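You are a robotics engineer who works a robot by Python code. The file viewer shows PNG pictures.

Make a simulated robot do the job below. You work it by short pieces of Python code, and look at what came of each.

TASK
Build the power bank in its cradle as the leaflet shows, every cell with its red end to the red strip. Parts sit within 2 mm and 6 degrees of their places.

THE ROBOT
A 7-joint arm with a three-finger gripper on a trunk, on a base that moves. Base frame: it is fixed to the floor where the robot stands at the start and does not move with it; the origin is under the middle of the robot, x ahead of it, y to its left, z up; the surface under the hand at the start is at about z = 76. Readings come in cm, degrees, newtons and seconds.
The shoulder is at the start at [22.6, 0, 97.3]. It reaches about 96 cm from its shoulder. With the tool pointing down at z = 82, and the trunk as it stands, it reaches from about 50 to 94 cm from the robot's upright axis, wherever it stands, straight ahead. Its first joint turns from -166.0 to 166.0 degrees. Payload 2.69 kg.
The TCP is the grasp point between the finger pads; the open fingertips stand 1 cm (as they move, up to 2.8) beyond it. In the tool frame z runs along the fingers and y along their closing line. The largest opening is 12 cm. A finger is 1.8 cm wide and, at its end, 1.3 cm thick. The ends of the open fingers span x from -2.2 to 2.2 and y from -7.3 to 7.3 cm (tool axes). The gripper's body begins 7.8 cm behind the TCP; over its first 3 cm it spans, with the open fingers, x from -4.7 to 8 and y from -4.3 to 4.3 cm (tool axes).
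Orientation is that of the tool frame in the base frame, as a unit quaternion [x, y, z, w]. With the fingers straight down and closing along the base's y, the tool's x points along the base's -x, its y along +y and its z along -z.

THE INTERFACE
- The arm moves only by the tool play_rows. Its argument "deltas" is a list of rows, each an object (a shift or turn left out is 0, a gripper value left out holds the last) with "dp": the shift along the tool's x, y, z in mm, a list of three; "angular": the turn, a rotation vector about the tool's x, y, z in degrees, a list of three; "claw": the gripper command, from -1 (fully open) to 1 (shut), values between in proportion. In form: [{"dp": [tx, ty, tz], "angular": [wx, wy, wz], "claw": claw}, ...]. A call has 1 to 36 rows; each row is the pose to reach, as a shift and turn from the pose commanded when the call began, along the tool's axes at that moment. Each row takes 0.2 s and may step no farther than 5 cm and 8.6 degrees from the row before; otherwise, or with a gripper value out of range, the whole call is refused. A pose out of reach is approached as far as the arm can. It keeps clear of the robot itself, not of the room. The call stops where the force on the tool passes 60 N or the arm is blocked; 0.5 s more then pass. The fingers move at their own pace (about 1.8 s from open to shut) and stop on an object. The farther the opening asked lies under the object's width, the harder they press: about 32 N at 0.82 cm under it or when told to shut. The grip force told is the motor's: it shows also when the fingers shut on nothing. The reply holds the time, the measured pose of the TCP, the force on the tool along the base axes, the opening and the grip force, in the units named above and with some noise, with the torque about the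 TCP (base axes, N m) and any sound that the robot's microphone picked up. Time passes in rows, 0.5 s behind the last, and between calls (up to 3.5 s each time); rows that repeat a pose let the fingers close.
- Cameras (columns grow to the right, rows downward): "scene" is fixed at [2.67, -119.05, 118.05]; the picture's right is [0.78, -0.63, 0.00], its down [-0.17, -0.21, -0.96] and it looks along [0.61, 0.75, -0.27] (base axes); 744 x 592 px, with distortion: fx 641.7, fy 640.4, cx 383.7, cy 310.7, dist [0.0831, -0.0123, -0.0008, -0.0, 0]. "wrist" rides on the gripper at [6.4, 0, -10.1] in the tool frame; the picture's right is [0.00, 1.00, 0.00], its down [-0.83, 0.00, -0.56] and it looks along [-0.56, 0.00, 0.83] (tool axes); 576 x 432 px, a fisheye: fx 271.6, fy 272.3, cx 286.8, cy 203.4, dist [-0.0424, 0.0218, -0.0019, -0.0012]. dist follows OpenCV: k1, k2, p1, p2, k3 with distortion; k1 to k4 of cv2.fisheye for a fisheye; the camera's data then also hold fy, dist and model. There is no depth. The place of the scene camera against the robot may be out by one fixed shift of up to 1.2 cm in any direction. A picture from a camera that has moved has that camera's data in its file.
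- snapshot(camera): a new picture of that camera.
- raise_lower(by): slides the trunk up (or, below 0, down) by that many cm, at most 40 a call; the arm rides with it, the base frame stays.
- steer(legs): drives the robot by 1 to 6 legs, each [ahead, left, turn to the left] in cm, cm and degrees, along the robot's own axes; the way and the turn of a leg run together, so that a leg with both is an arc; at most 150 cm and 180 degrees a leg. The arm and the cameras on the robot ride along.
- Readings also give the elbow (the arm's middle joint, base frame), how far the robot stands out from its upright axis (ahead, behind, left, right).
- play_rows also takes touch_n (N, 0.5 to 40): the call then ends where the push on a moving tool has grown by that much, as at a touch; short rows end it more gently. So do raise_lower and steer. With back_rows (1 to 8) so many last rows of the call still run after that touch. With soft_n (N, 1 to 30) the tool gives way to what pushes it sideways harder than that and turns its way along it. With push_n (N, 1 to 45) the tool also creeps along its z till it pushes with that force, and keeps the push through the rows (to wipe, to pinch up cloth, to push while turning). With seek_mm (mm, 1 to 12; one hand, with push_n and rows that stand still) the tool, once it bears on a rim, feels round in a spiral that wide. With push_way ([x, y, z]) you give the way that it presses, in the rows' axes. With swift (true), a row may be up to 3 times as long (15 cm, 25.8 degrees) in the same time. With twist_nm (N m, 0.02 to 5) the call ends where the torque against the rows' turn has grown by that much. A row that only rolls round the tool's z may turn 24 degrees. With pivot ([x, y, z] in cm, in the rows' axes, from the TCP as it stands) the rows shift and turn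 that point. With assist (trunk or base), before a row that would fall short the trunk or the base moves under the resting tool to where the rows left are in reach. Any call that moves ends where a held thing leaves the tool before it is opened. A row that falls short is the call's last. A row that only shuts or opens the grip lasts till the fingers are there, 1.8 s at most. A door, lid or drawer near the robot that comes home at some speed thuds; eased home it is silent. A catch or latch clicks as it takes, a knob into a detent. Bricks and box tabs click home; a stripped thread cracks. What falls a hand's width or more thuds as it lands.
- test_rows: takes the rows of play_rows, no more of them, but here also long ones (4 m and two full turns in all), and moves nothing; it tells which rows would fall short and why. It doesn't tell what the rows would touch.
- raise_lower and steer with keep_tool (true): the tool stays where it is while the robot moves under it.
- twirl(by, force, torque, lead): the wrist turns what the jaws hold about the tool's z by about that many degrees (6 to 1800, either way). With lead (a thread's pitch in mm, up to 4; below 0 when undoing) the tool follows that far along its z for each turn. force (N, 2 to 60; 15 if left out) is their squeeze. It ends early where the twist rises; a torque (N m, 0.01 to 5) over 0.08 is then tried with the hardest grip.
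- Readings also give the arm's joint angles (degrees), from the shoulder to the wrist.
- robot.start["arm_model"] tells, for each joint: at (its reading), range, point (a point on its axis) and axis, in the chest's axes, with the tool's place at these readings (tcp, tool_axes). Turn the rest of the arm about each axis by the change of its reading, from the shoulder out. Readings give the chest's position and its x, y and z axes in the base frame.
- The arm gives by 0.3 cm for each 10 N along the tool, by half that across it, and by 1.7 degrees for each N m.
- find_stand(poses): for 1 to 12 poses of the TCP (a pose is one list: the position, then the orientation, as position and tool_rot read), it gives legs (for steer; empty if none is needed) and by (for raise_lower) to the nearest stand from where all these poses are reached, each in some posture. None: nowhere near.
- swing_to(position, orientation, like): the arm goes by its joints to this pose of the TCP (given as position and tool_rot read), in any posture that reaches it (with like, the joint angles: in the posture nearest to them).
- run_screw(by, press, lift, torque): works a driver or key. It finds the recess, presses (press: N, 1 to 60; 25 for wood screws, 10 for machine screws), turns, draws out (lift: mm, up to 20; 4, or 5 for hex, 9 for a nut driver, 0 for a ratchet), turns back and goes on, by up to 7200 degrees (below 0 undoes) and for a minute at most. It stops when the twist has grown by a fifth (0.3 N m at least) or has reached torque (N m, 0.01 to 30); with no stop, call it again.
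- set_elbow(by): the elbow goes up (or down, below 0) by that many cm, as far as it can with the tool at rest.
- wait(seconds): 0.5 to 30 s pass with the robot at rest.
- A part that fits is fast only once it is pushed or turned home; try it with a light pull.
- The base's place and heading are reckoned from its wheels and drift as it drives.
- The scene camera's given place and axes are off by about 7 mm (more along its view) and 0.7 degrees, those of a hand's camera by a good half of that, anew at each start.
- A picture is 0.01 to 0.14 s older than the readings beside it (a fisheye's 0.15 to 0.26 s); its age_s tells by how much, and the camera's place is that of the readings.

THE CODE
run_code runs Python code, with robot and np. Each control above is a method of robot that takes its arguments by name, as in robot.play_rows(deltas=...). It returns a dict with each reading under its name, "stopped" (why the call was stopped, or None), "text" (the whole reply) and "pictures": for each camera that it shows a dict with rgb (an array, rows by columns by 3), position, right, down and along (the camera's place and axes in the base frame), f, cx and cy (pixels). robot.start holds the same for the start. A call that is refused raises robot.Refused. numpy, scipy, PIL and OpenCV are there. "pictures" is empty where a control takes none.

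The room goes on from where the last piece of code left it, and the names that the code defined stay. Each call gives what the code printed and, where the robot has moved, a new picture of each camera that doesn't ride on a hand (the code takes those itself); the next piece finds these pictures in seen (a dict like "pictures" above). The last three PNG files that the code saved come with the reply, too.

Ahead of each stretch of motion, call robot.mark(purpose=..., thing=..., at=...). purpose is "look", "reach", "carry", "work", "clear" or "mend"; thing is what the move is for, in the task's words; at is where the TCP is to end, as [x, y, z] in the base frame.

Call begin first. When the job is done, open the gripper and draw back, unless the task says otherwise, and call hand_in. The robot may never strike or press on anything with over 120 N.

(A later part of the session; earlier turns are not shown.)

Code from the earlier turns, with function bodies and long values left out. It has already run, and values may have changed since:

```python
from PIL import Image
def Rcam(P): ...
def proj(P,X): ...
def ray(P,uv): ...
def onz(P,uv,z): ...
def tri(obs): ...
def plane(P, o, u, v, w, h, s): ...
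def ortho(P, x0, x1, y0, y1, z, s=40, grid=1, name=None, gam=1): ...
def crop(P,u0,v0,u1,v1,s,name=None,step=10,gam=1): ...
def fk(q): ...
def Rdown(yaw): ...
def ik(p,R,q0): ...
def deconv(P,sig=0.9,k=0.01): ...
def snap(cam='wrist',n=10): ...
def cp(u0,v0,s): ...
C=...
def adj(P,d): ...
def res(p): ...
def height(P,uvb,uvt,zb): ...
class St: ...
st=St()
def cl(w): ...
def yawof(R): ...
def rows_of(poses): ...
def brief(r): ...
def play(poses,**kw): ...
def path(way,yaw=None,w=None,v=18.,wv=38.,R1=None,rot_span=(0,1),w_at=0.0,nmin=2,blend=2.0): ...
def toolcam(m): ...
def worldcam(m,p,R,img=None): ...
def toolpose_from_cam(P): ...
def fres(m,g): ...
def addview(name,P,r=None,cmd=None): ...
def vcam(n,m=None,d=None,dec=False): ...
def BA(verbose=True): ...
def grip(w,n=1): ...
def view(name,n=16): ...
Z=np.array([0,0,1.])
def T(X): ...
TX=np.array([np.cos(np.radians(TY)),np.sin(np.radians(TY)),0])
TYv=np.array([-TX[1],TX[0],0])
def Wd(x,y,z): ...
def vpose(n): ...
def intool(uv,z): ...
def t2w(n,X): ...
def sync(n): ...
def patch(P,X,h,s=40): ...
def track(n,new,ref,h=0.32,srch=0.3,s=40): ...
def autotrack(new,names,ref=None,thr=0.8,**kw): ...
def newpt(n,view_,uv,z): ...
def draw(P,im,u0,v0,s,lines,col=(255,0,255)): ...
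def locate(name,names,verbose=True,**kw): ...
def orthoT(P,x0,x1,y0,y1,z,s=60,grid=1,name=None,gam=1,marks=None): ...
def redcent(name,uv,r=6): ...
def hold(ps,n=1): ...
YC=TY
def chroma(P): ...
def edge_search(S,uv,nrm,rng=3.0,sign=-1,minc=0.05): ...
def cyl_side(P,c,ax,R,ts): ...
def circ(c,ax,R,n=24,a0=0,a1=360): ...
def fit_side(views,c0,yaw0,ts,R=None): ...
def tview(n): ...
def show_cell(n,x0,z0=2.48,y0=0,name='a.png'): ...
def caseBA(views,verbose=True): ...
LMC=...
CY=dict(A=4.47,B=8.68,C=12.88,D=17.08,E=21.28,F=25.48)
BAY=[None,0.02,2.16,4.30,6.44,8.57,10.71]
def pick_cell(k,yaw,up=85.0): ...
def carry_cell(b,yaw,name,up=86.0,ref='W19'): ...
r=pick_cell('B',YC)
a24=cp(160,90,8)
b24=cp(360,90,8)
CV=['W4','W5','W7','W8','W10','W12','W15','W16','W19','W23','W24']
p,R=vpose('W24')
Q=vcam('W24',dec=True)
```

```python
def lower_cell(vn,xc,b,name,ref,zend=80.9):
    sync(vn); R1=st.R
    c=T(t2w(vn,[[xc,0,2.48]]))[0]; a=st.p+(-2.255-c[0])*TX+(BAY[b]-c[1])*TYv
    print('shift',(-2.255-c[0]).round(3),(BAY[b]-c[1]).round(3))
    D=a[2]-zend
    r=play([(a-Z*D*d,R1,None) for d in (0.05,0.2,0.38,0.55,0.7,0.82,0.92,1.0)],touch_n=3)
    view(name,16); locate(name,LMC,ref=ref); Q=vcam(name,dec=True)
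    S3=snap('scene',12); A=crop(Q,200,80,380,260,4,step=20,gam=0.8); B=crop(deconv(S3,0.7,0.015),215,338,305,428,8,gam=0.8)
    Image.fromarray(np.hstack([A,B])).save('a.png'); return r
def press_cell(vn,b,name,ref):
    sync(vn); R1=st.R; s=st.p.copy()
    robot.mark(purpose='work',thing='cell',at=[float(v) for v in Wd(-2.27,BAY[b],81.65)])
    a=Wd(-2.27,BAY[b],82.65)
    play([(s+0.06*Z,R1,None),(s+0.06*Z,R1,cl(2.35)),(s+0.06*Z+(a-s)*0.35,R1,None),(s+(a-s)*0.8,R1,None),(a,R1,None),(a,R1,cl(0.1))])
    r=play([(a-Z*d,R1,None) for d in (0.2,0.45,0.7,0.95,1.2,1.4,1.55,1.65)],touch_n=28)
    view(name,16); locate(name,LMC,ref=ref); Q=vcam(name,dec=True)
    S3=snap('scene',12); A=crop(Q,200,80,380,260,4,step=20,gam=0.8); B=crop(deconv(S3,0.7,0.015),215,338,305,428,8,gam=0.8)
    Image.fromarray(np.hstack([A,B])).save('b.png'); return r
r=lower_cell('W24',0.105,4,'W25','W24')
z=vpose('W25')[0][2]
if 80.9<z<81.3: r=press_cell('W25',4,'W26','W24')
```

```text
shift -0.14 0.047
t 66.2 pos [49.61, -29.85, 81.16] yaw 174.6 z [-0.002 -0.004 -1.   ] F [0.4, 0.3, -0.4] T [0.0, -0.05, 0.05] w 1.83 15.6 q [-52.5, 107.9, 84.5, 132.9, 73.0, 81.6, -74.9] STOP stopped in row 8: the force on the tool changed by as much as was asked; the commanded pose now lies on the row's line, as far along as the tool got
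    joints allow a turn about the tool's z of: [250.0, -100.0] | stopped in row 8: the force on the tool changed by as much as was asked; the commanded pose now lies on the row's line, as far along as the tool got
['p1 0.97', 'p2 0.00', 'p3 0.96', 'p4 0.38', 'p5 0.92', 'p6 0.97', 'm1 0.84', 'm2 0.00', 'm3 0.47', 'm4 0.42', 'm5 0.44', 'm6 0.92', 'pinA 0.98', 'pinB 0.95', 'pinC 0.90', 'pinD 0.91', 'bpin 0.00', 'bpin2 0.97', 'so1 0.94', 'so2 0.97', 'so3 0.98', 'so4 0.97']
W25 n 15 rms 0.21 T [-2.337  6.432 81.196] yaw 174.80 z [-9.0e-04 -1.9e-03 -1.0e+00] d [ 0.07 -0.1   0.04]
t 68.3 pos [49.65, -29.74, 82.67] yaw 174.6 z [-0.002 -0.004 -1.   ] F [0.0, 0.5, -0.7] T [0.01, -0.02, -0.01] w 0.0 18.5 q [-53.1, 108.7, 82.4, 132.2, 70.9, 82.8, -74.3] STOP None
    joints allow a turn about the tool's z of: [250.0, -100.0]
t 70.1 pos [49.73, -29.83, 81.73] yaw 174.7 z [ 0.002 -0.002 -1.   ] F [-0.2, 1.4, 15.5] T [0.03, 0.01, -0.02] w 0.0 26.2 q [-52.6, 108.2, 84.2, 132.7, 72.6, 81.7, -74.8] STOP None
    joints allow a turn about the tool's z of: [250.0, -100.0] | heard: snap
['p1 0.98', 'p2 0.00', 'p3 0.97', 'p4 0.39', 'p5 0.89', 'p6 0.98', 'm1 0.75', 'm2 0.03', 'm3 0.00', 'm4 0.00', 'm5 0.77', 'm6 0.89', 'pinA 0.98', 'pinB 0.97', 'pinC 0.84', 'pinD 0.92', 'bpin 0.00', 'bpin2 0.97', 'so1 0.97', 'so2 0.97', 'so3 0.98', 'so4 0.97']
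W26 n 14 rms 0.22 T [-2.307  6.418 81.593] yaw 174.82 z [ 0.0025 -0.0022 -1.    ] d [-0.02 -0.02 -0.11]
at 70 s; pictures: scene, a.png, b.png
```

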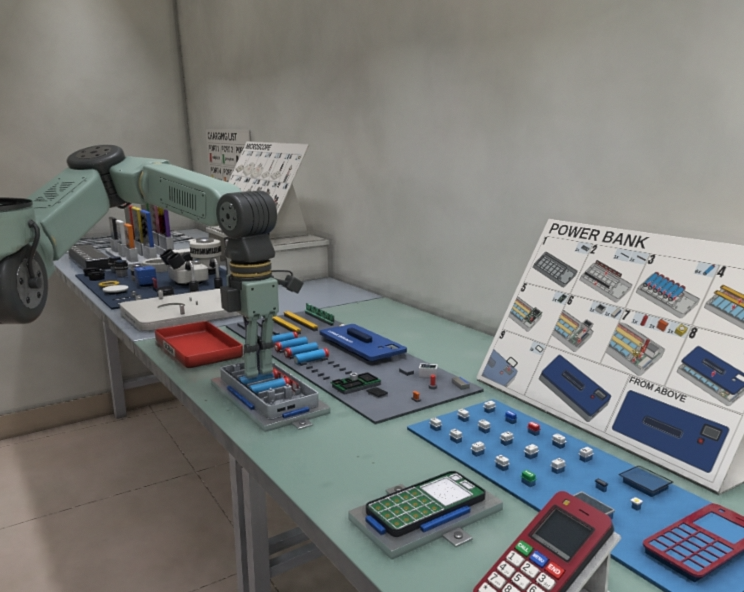

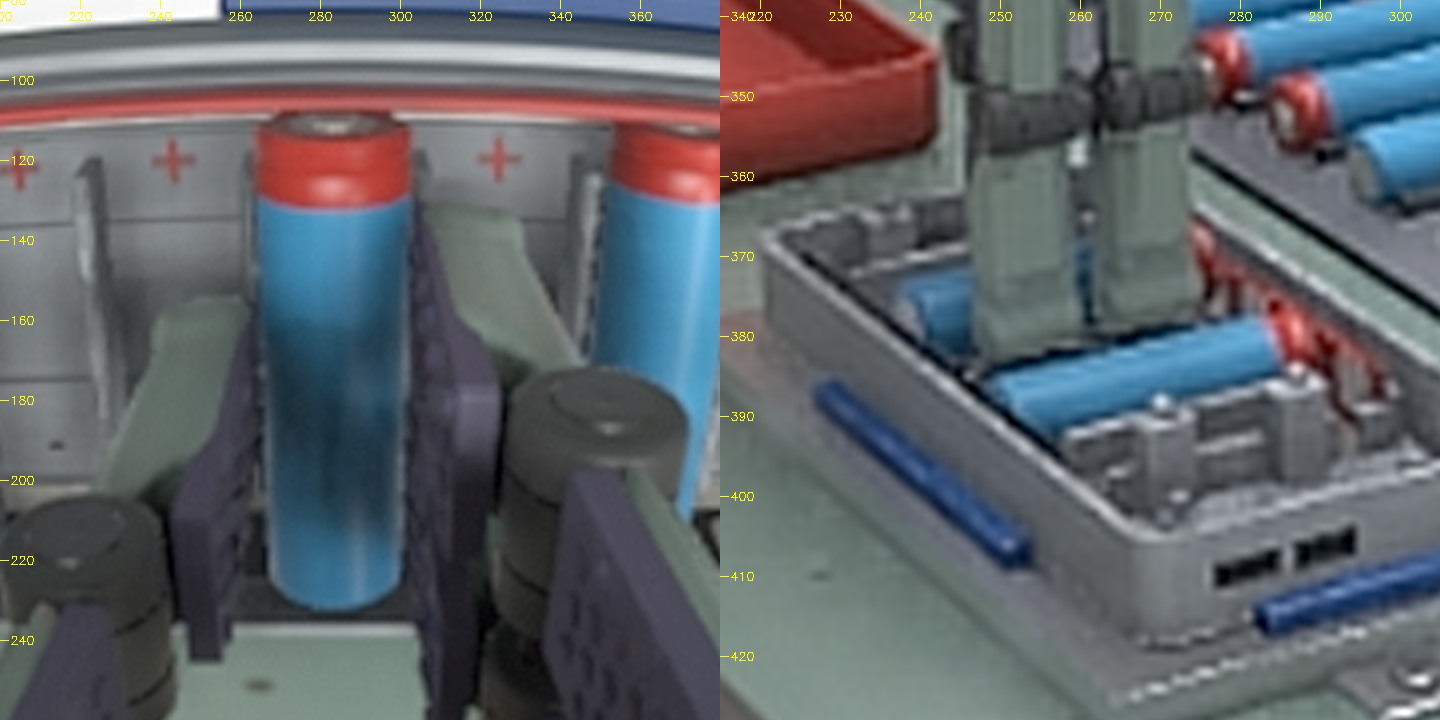

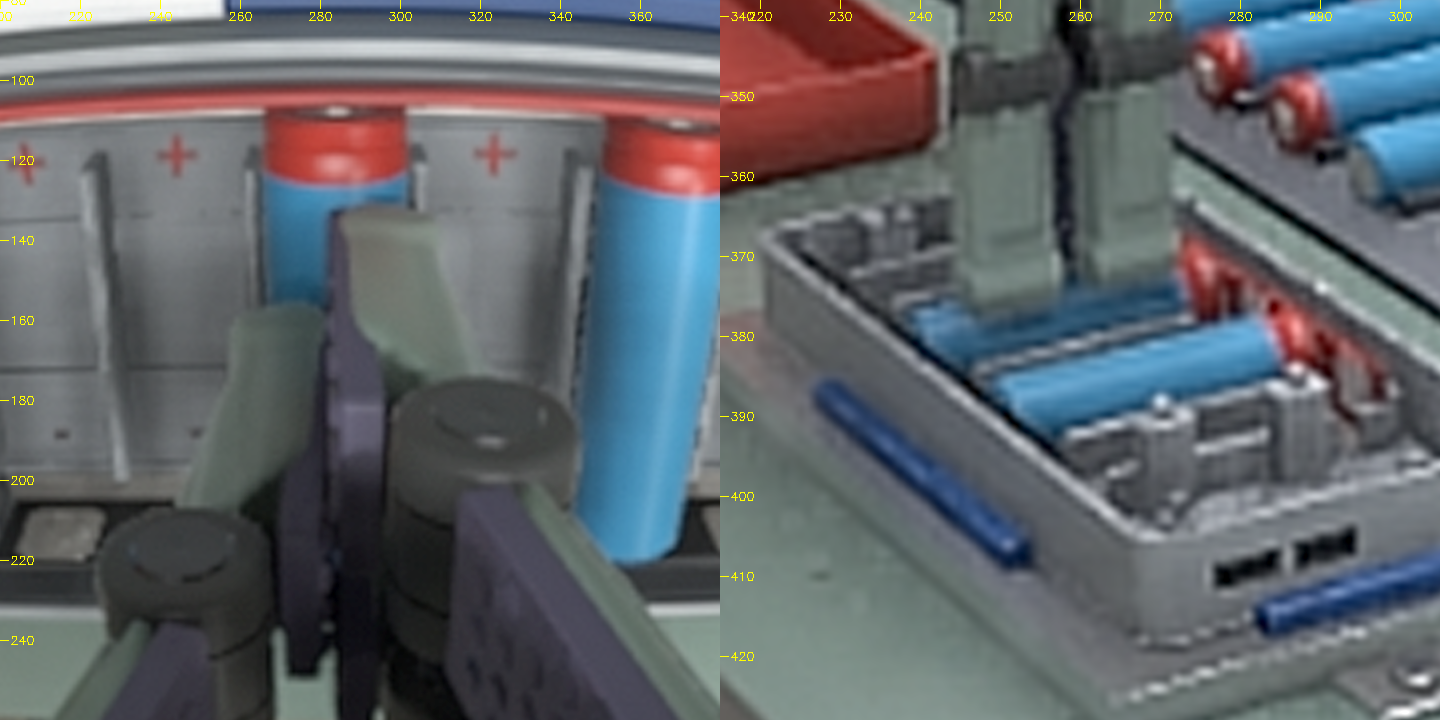

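```python
r=pick_cell('C',YC+180)
if 1.6<r['gripper_width']<2.0:
    Q=carry_cell(6,YC+180,'W27',ref='W24')
    crop(Q,150,70,490,260,4.2,'b.png',step=20); show_cell('W27',0.0)
```

```text
t 73.7 pos [63.53, -24.67, 79.84] yaw 174.7 z [-0.006 -0.002 -1.   ] F [0.5, 0.1, 0.8] T [0.02, -0.04, 0.02] w 1.85 16.1 q [-49.7, 103.8, 91.2, 109.0, 77.1, 84.4, -53.4] STOP None
    mean force: [0.03, 0.28, 0.16] | joints allow a turn about the tool's z of: [220.0, -120.0]
t 76.1 pos [50.05, -25.58, 82.98] yaw 174.6 z [-0.006 -0.002 -1.   ] F [0.2, -0.8, -0.9] T [-0.01, -0.02, -0.02] w 1.85 15.6 q [-60.6, 108.2, 81.3, 133.0, 70.6, 83.7, -67.6] STOP None
    joints allow a turn about the tool's z of: [240.0, -110.0]
['p1 0.89', 'p2 0.21', 'p3 0.92', 'p4 0.23', 'p5 0.94', 'p6 0.40', 'm1 0.89', 'm2 0.00', 'm3 0.81', 'm4 0.50', 'm5 0.00', 'm6 0.00', 'pinA 0.97', 'pinB 0.91', 'pinC 0.27', 'pinD 0.74', 'bpin 0.65', 'bpin2 0.87', 'so1 0.93', 'so2 0.96', 'so3 0.87', 'so4 0.92']
W27 n 12 rms 0.22 T [-2.293 10.706 83.141] yaw 174.81 z [-0.0039 -0.0026 -1.    ] d [ 0.   -0.09  0.06]
at 76 s; pictures: scene, b.png, a.png
```

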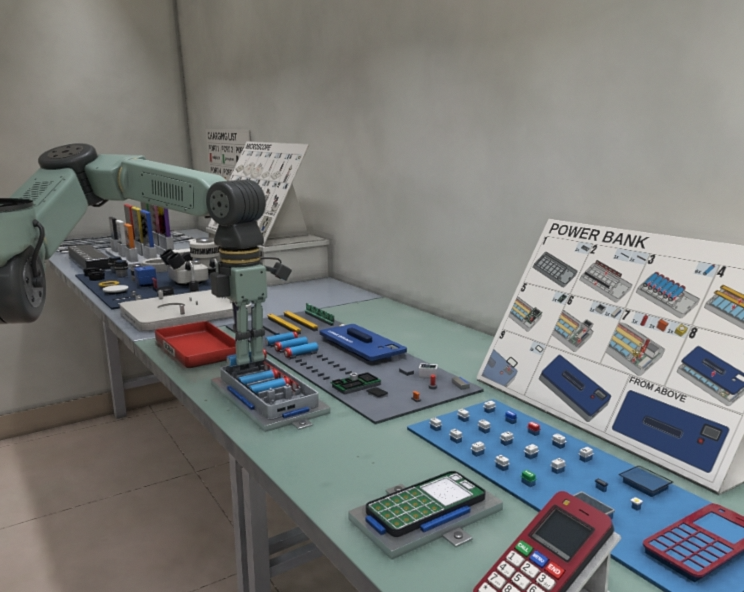

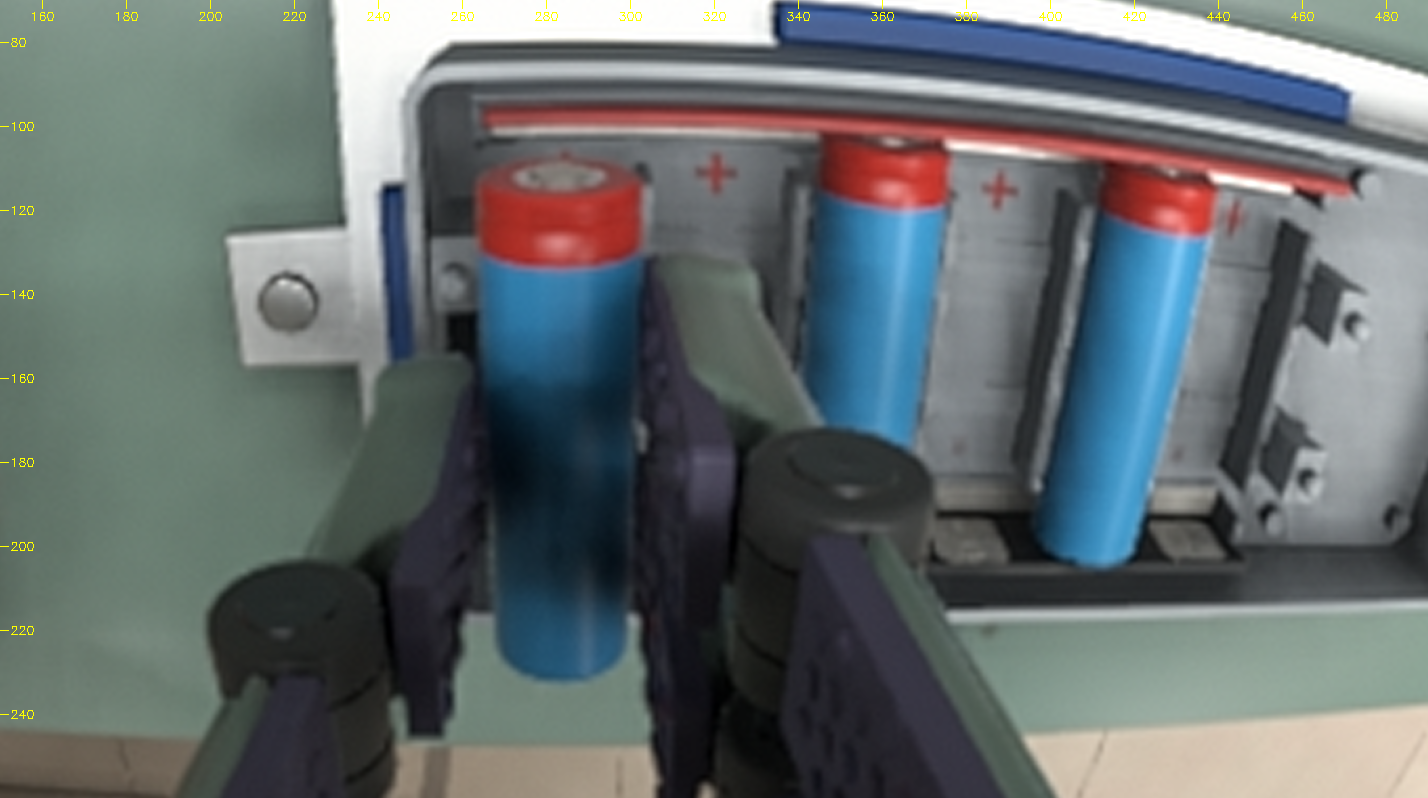

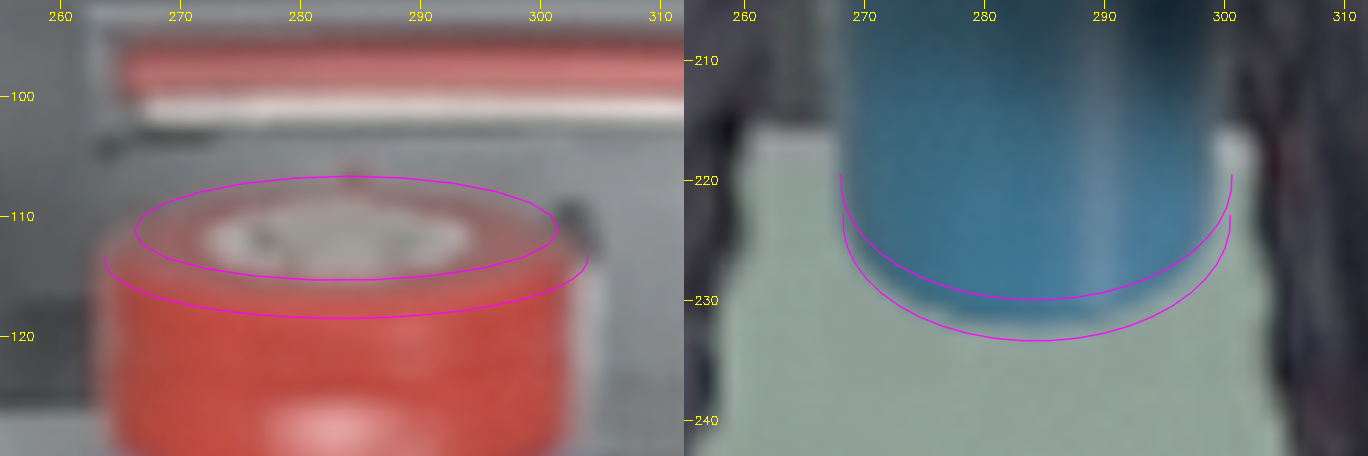

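```python
r=lower_cell('W27',0.07,6,'W28','W24',zend=81.98)
print(T(t2w('W28',[[3.30,0,2.5],[-3.17,0,2.5]])))
```

```text
shift -0.023 0.011
t 77.8 pos [49.98, -25.61, 81.94] yaw 174.7 z [-0.004 -0.002 -1.   ] F [0.3, 0.0, 3.4] T [0.13, -0.04, 0.01] w 1.85 15.4 q [-60.3, 107.6, 82.9, 133.5, 72.2, 82.8, -68.1] STOP None
    joints allow a turn about the tool's z of: [240.0, -110.0]
['p1 0.84', 'p2 0.00', 'p3 0.93', 'p4 0.00', 'p5 0.91', 'p6 0.00', 'm1 0.87', 'm2 0.00', 'm3 0.90', 'm4 0.28', 'm5 0.18', 'm6 0.00', 'pinA 0.96', 'pinB 0.90', 'pinC 0.20', 'pinD 0.57', 'bpin 0.79', 'bpin2 0.90', 'so1 0.90', 'so2 0.97', 'so3 0.96', 'so4 0.92']
W28 n 12 rms 0.20 T [-2.304 10.658 81.866] yaw 174.85 z [-0.0025 -0.0021 -1.    ] d [ 0.09 -0.07 -0.03]
[[ 0.99  10.652 79.358]
 [-5.48  10.652 79.373]]
at 78 s; pictures: scene, a.png
```

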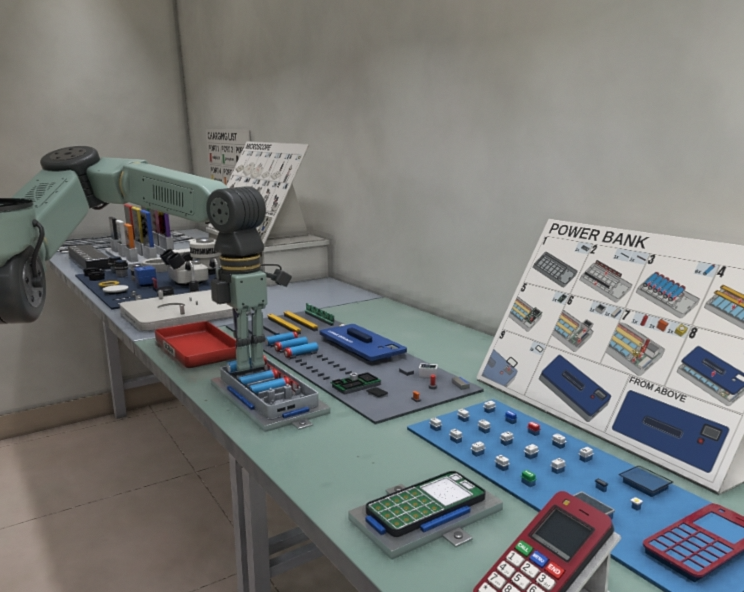

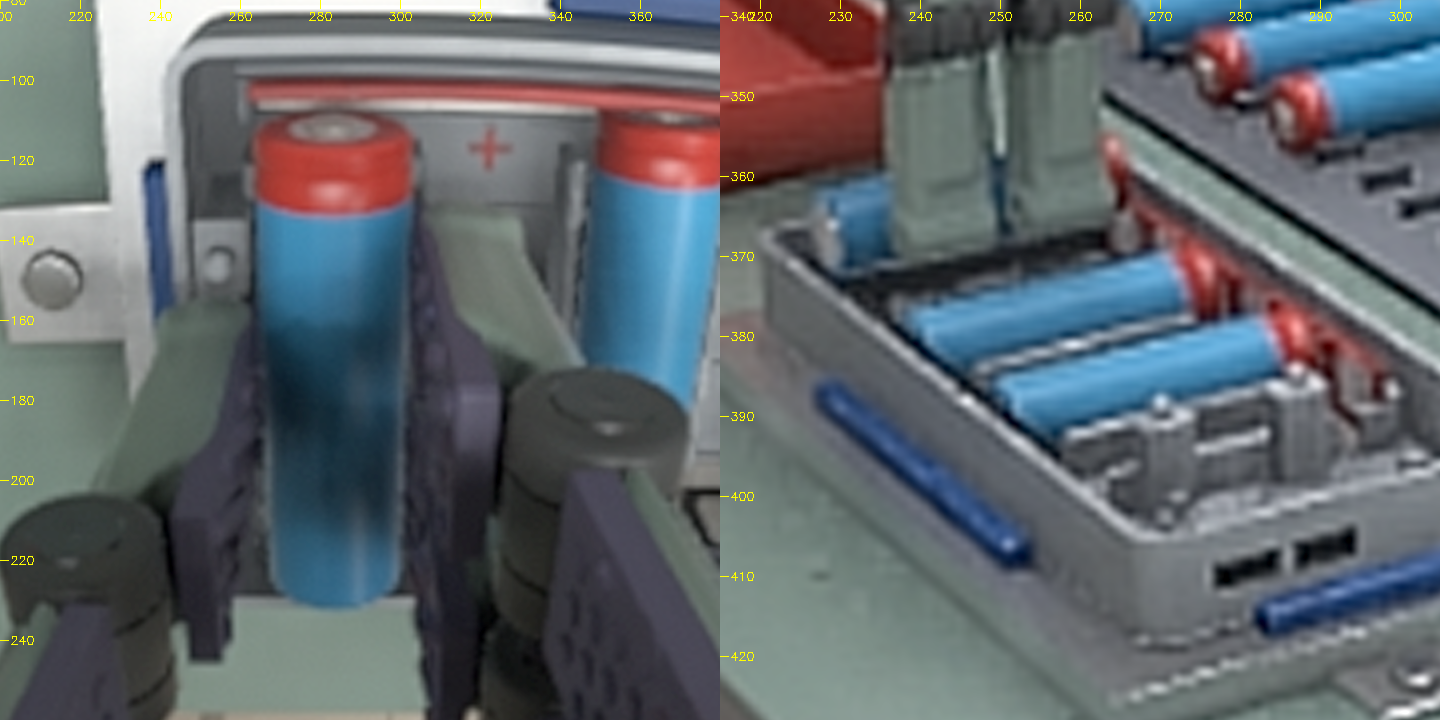

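```python
def release_cell(vn,b,name,ref,lift=0.1,dz=0.0):
    sync(vn); st.p[2]-=dz; R1=st.R; s=st.p+(lift+dz)*Z+(BAY[b]-T(st.p)[0][1])*TYv
    robot.mark(purpose='work',thing='cell',at=[float(v) for v in Wd(-2.27,BAY[b],81.65)])
    a=Wd(-2.27,BAY[b],82.7)
    play([(s,R1,None),(s,R1,None),(s,R1,cl(2.3)),(s+(a-s)*0.4,R1,None),(a,R1,None),(a,R1,None)])
    view(name,16); locate(name,LMC,ref=ref); Q=vcam(name,dec=True)
    S3=snap('scene',12); A=crop(Q,200,80,380,260,4,step=20,gam=0.8); B=crop(deconv(S3,0.7,0.015),215,338,305,428,8,gam=0.8)
    Image.fromarray(np.hstack([A,B])).save('a.png')
def press2(b,name,ref):
    a=st.p.copy(); R1=st.R
    r=play([(a,R1,cl(0.15))]+[(a-Z*d,R1,None) for d in (0.2,0.45,0.7,0.95,1.2,1.4,1.6,1.7)],touch_n=28)
    view(name,16); locate(name,LMC,ref=ref); Q=vcam(name,dec=True)
    S3=snap('scene',12); A=crop(Q,200,80,380,260,4,step=20,gam=0.8); B=crop(deconv(S3,0.7,0.015),215,338,305,428,8,gam=0.8)
    Image.fromarray(np.hstack([A,B])).save('b.png'); return r
release_cell('W28',6,'W29','W24',lift=0.1,dz=0.18)
```

```text
t 79.7 pos [50.1, -25.48, 82.88] yaw 174.6 z [-0.004 -0.002 -1.   ] F [0.3, 0.5, -0.3] T [0.02, 0.0, -0.04] w 2.39 0.1 q [-60.5, 107.3, 81.6, 133.2, 71.5, 84.0, -67.9] STOP None
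    joints allow a turn about the tool's z of: [240.0, -110.0]
['p1 0.89', 'p2 0.00', 'p3 0.94', 'p4 0.00', 'p5 0.94', 'p6 0.00', 'm1 0.68', 'm2 0.00', 'm3 0.00', 'm4 0.42', 'm5 0.00', 'm6 0.33', 'pinA 0.98', 'pinB 0.90', 'pinC 0.00', 'pinD 0.78', 'bpin 0.76', 'bpin2 0.91', 'so1 0.98', 'so2 0.98', 'so3 0.97', 'so4 0.93']
W29 n 10 rms 0.18 T [-2.219 10.683 82.726] yaw 174.71 z [-0.0027 -0.0024 -1.    ] d [ 0.11 -0.13 -0.15]
at 80 s; pictures: scene, a.png
```

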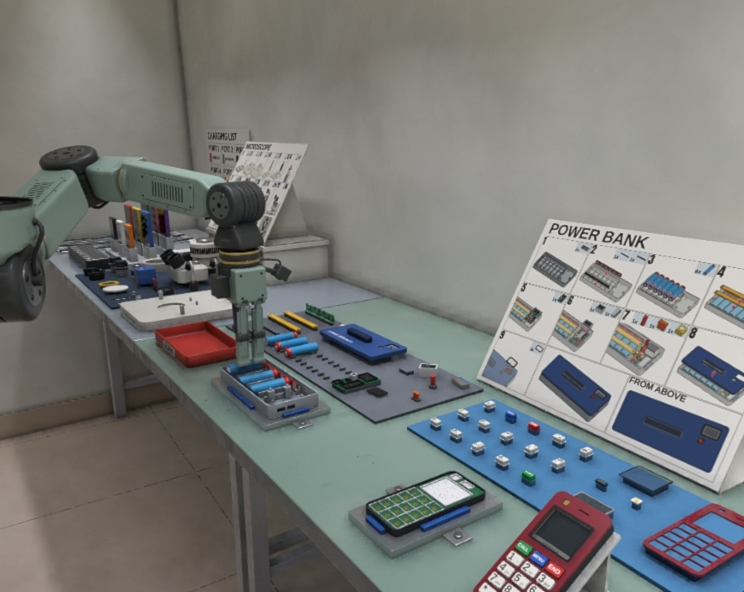

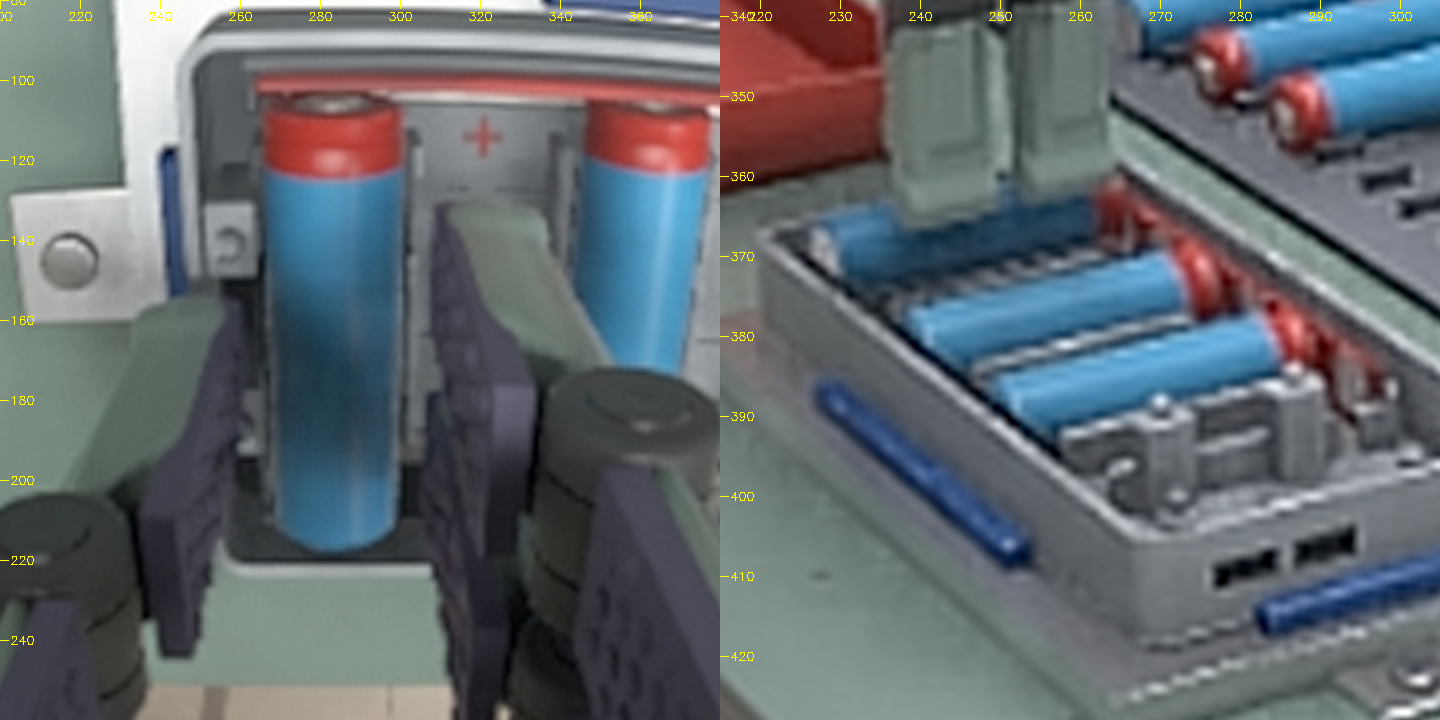

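```python
def press2(b,name,ref,dy=0):
    a=st.p+dy*TYv; R1=st.R
    r=play([(st.p,R1,cl(0.15))]+[(a-Z*d,R1,None) for d in (0.15,0.45,0.7,0.95,1.2,1.4,1.6,1.7)],touch_n=28)
    view(name,16); locate(name,LMC,ref=ref); Q=vcam(name,dec=True)
    S3=snap('scene',12); A=crop(Q,200,80,380,260,4,step=20,gam=0.8); B=crop(deconv(S3,0.7,0.015),215,338,305,428,8,gam=0.8)
    Image.fromarray(np.hstack([A,B])).save('b.png'); return r
_at=autotrack
def autotrack(new,names,**kw):
    import io,contextlib
    with contextlib.redirect_stdout(io.StringIO()): _at(new,names,**kw)
r=press2(6,'W30','W24',dy=-0.2)
```

```text
t 82.1 pos [50.07, -25.76, 81.73] yaw 174.6 z [-0.    -0.006 -1.   ] F [-0.6, -1.3, 12.1] T [-0.01, -0.01, 0.0] w 0.0 26.4 q [-59.9, 106.7, 83.6, 133.7, 73.3, 82.7, -68.7] STOP None
    joints allow a turn about the tool's z of: [240.0, -110.0] | heard: snap
W30 n 12 rms 0.20 T [-2.254 10.444 81.545] yaw 174.76 z [-1.0e-04 -5.1e-03 -1.0e+00] d [ 0.   -0.16 -0.1 ]
at 82 s; pictures: scene, b.png
```

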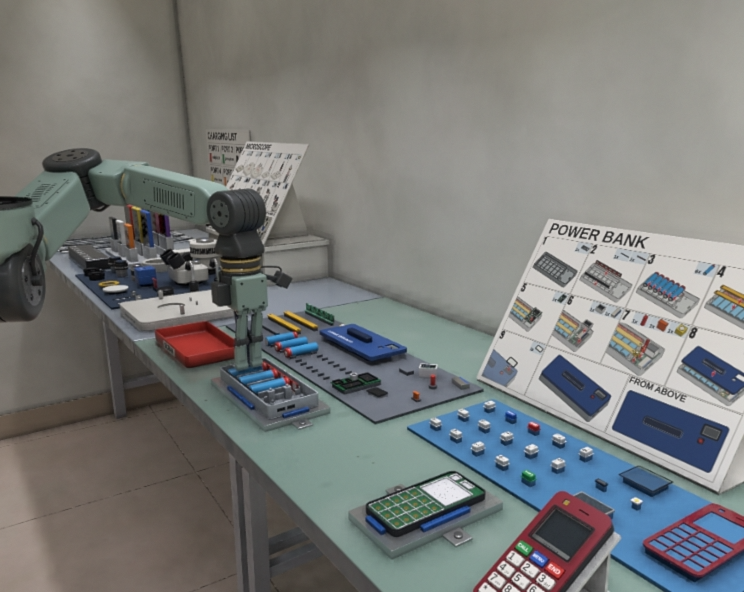

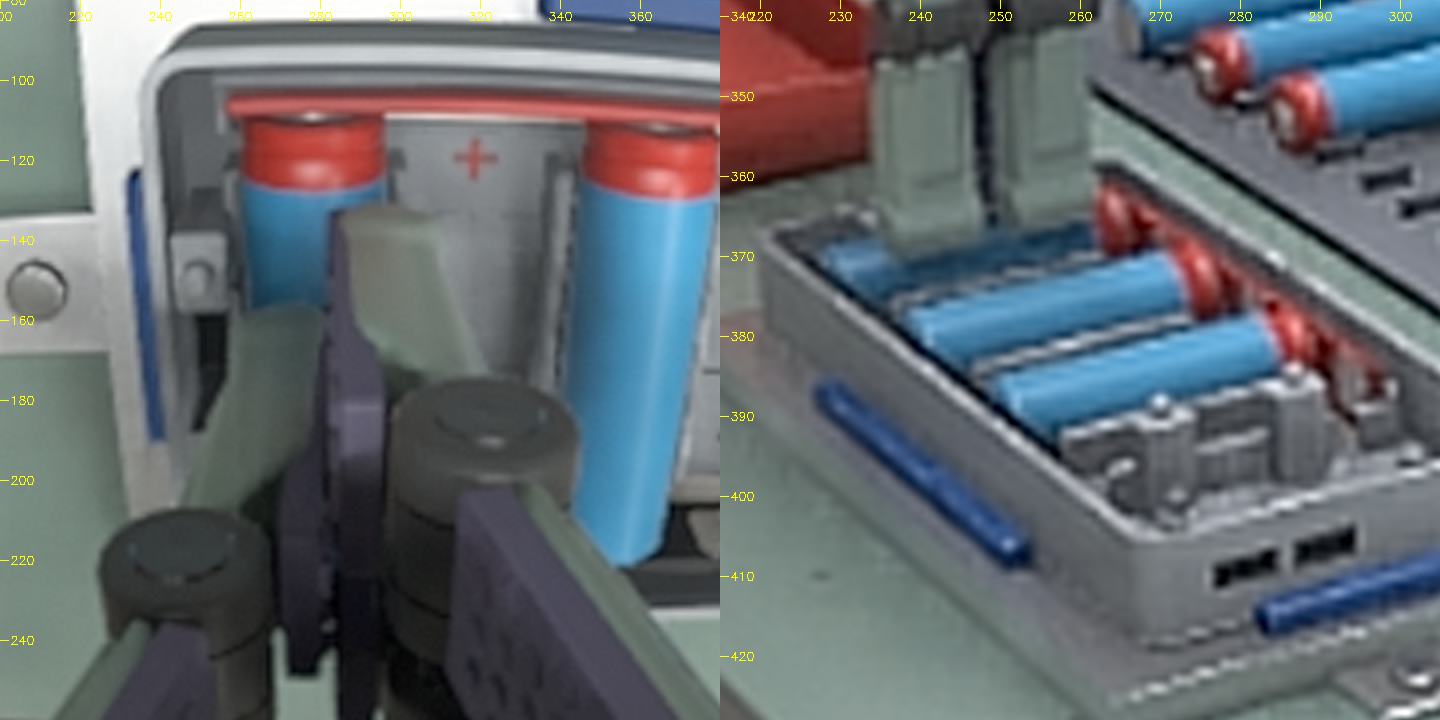

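```python
st.p=st.p+np.array([-0.04,0.08,0.08])
r=pick_cell('D',YC+180)
if 1.6<r['gripper_width']<2.0:
    Q=carry_cell(1,YC,'W31',ref='W19')
    crop(Q,130,70,470,260,4.2,'b.png',step=20); show_cell('W31',0.0)
```

```text
t 85.8 pos [63.9, -20.43, 79.73] yaw 174.7 z [ 0.002 -0.    -1.   ] F [-0.1, -0.8, -0.2] T [0.02, -0.01, 0.03] w 1.84 15.9 q [-54.5, 102.3, 90.5, 108.6, 78.5, 85.7, -48.5] STOP None
    mean force: [0.01, -0.41, 0.1] | joints allow a turn about the tool's z of: [220.0, -130.0]
t 92.5 pos [49.15, -36.2, 82.96] yaw -5.0 z [ 0.002 -0.002 -1.   ] F [0.7, 0.3, -0.1] T [-0.01, 0.01, -0.04] w 1.84 16.0 q [-38.7, 95.3, 77.2, 128.9, 77.8, 96.4, 93.3] STOP None
    joints allow a turn about the tool's z of: [80.0, -270.0]
W31 n 9 rms 0.18 T [-2.209  0.091 82.924] yaw -5.07 z [ 8.0e-04 -1.5e-03 -1.0e+00] d [ 0.01  0.07 -0.04]
at 93 s; pictures: scene, b.png, a.png
```

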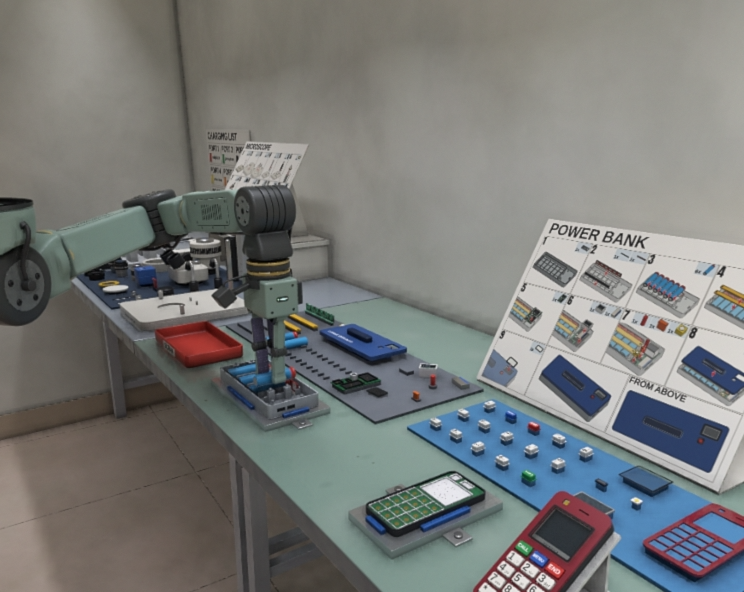

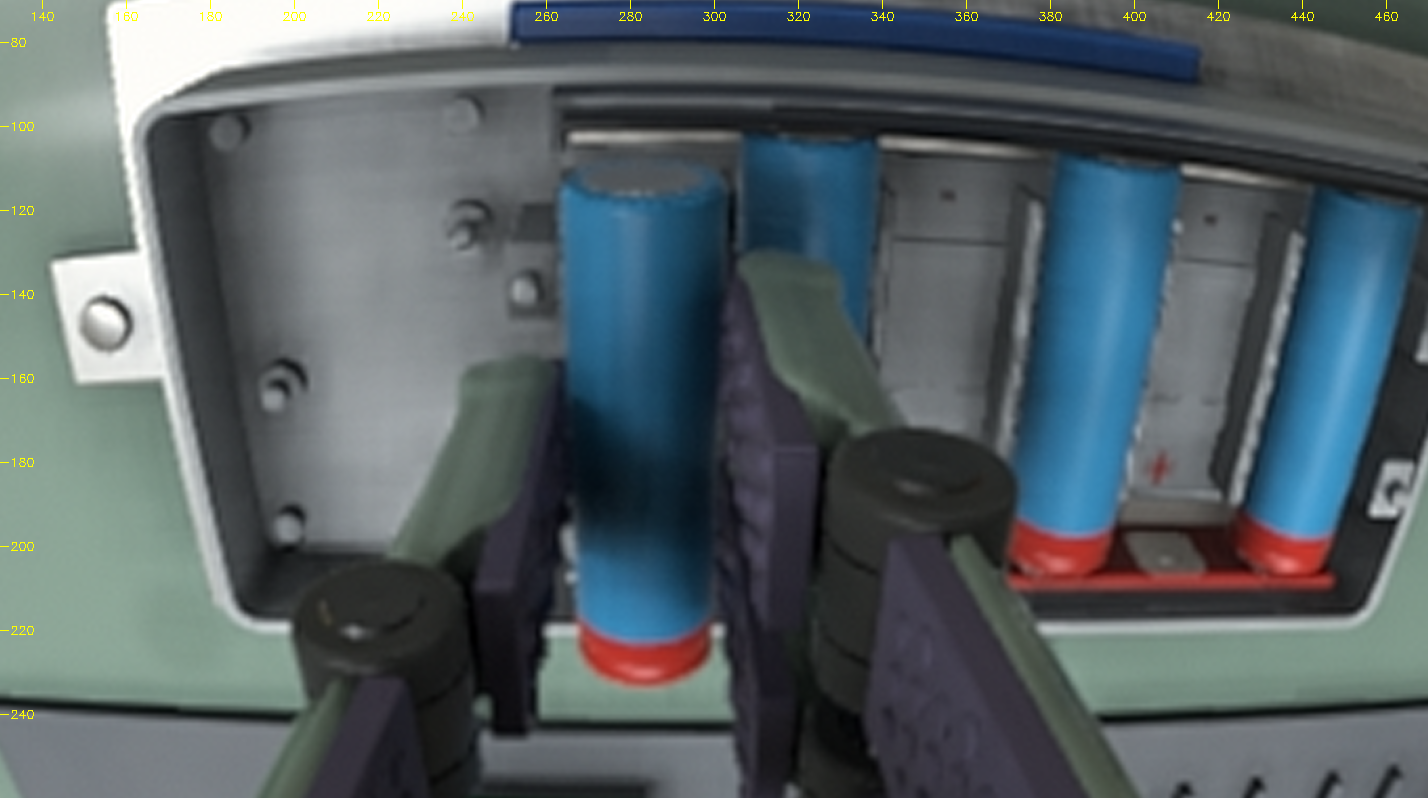

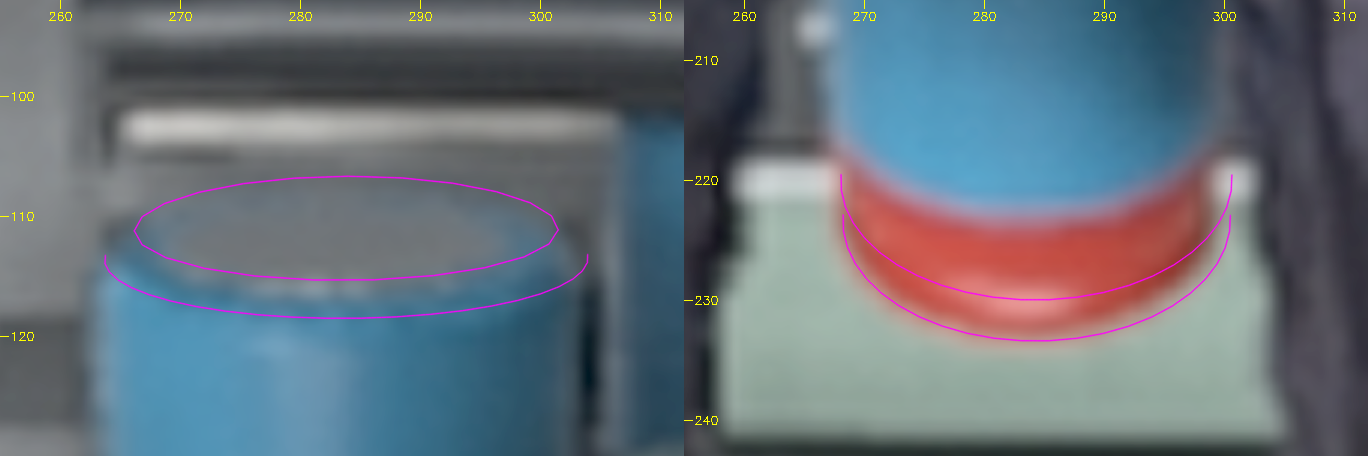

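```python
r=lower_cell('W31',-0.045,1,'W32','W31',zend=81.93)
c=T(t2w('W32',[[-0.045,0,2.48]]))[0]; print(c)
if abs(c[0]+2.255)<0.05 and r['force'][2]<2 and not r['stopped']:
    release_cell('W32',1,'W33','W31',lift=0.0)
```

```text
shift -0.093 -0.067
t 94.3 pos [49.15, -36.28, 81.98] yaw -5.0 z [ 0.002 -0.002 -1.   ] F [1.3, 0.4, -0.7] T [-0.01, -0.01, 0.01] w 1.84 15.6 q [-38.7, 94.7, 78.6, 129.3, 79.1, 95.6, 93.1] STOP None
    joints allow a turn about the tool's z of: [80.0, -270.0]
W32 n 11 rms 1.18 T [-2.2600e+00  7.0000e-03  8.2019e+01] yaw -5.07 z [-7.0e-04 -2.1e-03 -1.0e+00] d [0.04 0.01 0.05]
[-2.2160e+00  2.0000e-03  7.9539e+01]
t 95.8 pos [49.08, -36.22, 82.6] yaw -5.0 z [ 0.002 -0.002 -1.   ] F [0.2, -0.6, -0.1] T [0.0, 0.04, 0.02] w 2.35 0.1 q [-38.6, 95.1, 77.7, 129.1, 78.3, 96.1, 93.1] STOP None
    joints allow a turn about the tool's z of: [80.0, -270.0]
W33 n 10 rms 0.20 T [-2.258e+00  7.000e-03  8.234e+01] yaw -5.02 z [ 0.0014 -0.0012 -1.    ] d [ 0.04 -0.   -0.23]
at 96 s; pictures: scene, a.png
```

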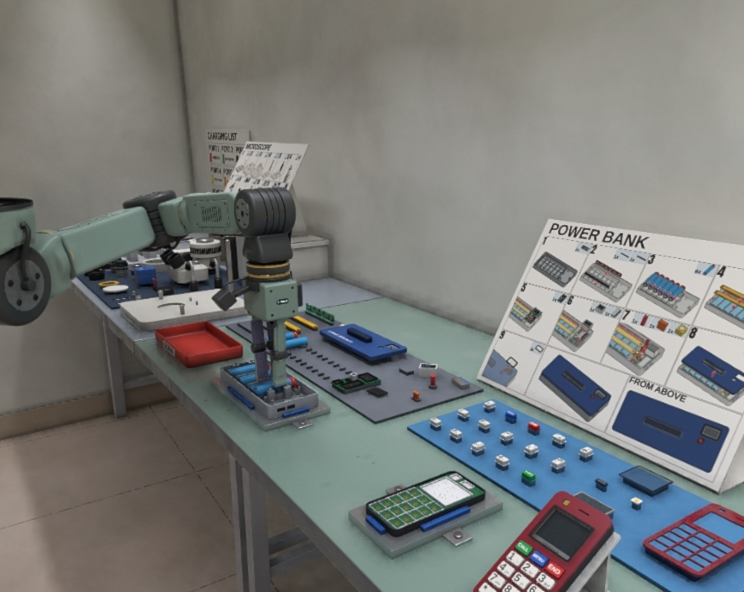

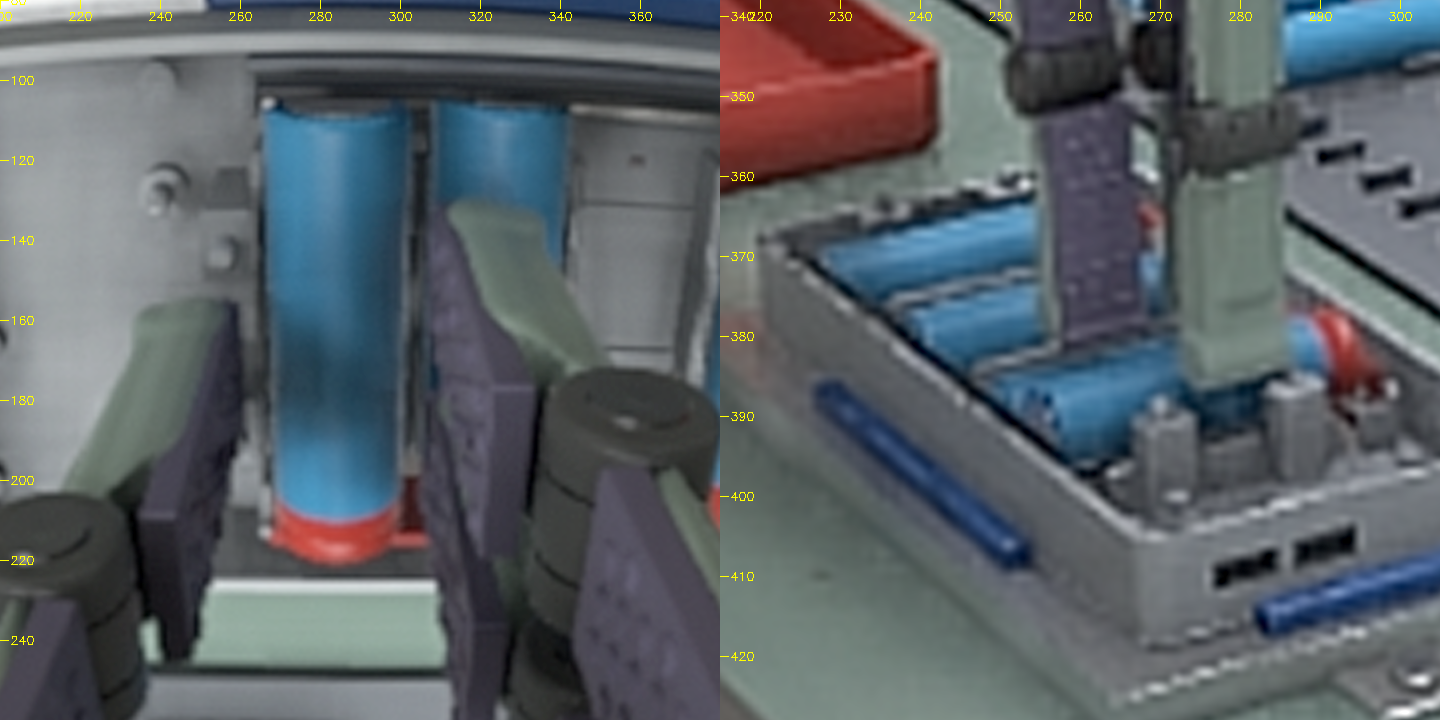

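```python
r=press2(1,'W34','W31',dy=0.2)
if 'snap' in r['text']:
    st.p=st.p+np.array([0,0,-0.08])
    r=pick_cell('F',YC)
    if 1.6<r['gripper_width']<2.0:
        Q=carry_cell(3,YC,'W35',ref='W31')
        crop(Q,110,70,450,260,4.2,'c.png',step=20); show_cell('W35',0.0)
```

```text
t 98.2 pos [48.99, -35.99, 81.54] yaw -5.0 z [ 0.004 -0.004 -1.   ] F [-0.7, 1.7, 18.8] T [0.03, 0.11, -0.02] w 0.0 25.9 q [-39.1, 94.3, 79.2, 129.7, 79.8, 95.3, 93.2] STOP None
    joints allow a turn about the tool's z of: [80.0, -270.0] | heard: snap
W34 n 11 rms 0.15 T [-2.347  0.229 81.574] yaw -5.07 z [ 0.003  -0.0046 -1.    ] d [ 0.11 -0.04  0.03]
t 103.3 pos [64.7, -12.04, 79.87] yaw -5.2 z [ 0.     0.002 -1.   ] F [0.1, 0.2, 0.3] T [0.0, -0.02, -0.02] w 1.85 18.3 q [-62.7, 94.4, 84.5, 105.9, 84.4, 94.1, 141.2] STOP None
    mean force: [0.29, 0.59, 0.14] | joints allow a turn about the tool's z of: [30.0, -320.0]
t 106.6 pos [49.2, -31.96, 82.89] yaw -5.0 z [ 0.     0.002 -1.   ] F [0.5, 0.1, 0.3] T [0.04, 0.0, -0.03] w 1.85 18.5 q [-47.6, 101.8, 79.2, 131.4, 74.2, 90.2, 99.8] STOP None
    joints allow a turn about the tool's z of: [70.0, -280.0]
W35 n 6 rms 0.21 T [-2.352  4.297 83.009] yaw -4.94 z [ 9.0e-04  1.8e-03 -1.0e+00] d [ 0.2  -0.01  0.1 ]
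at 107 s; pictures: scene, b.png, c.png, a.png
```

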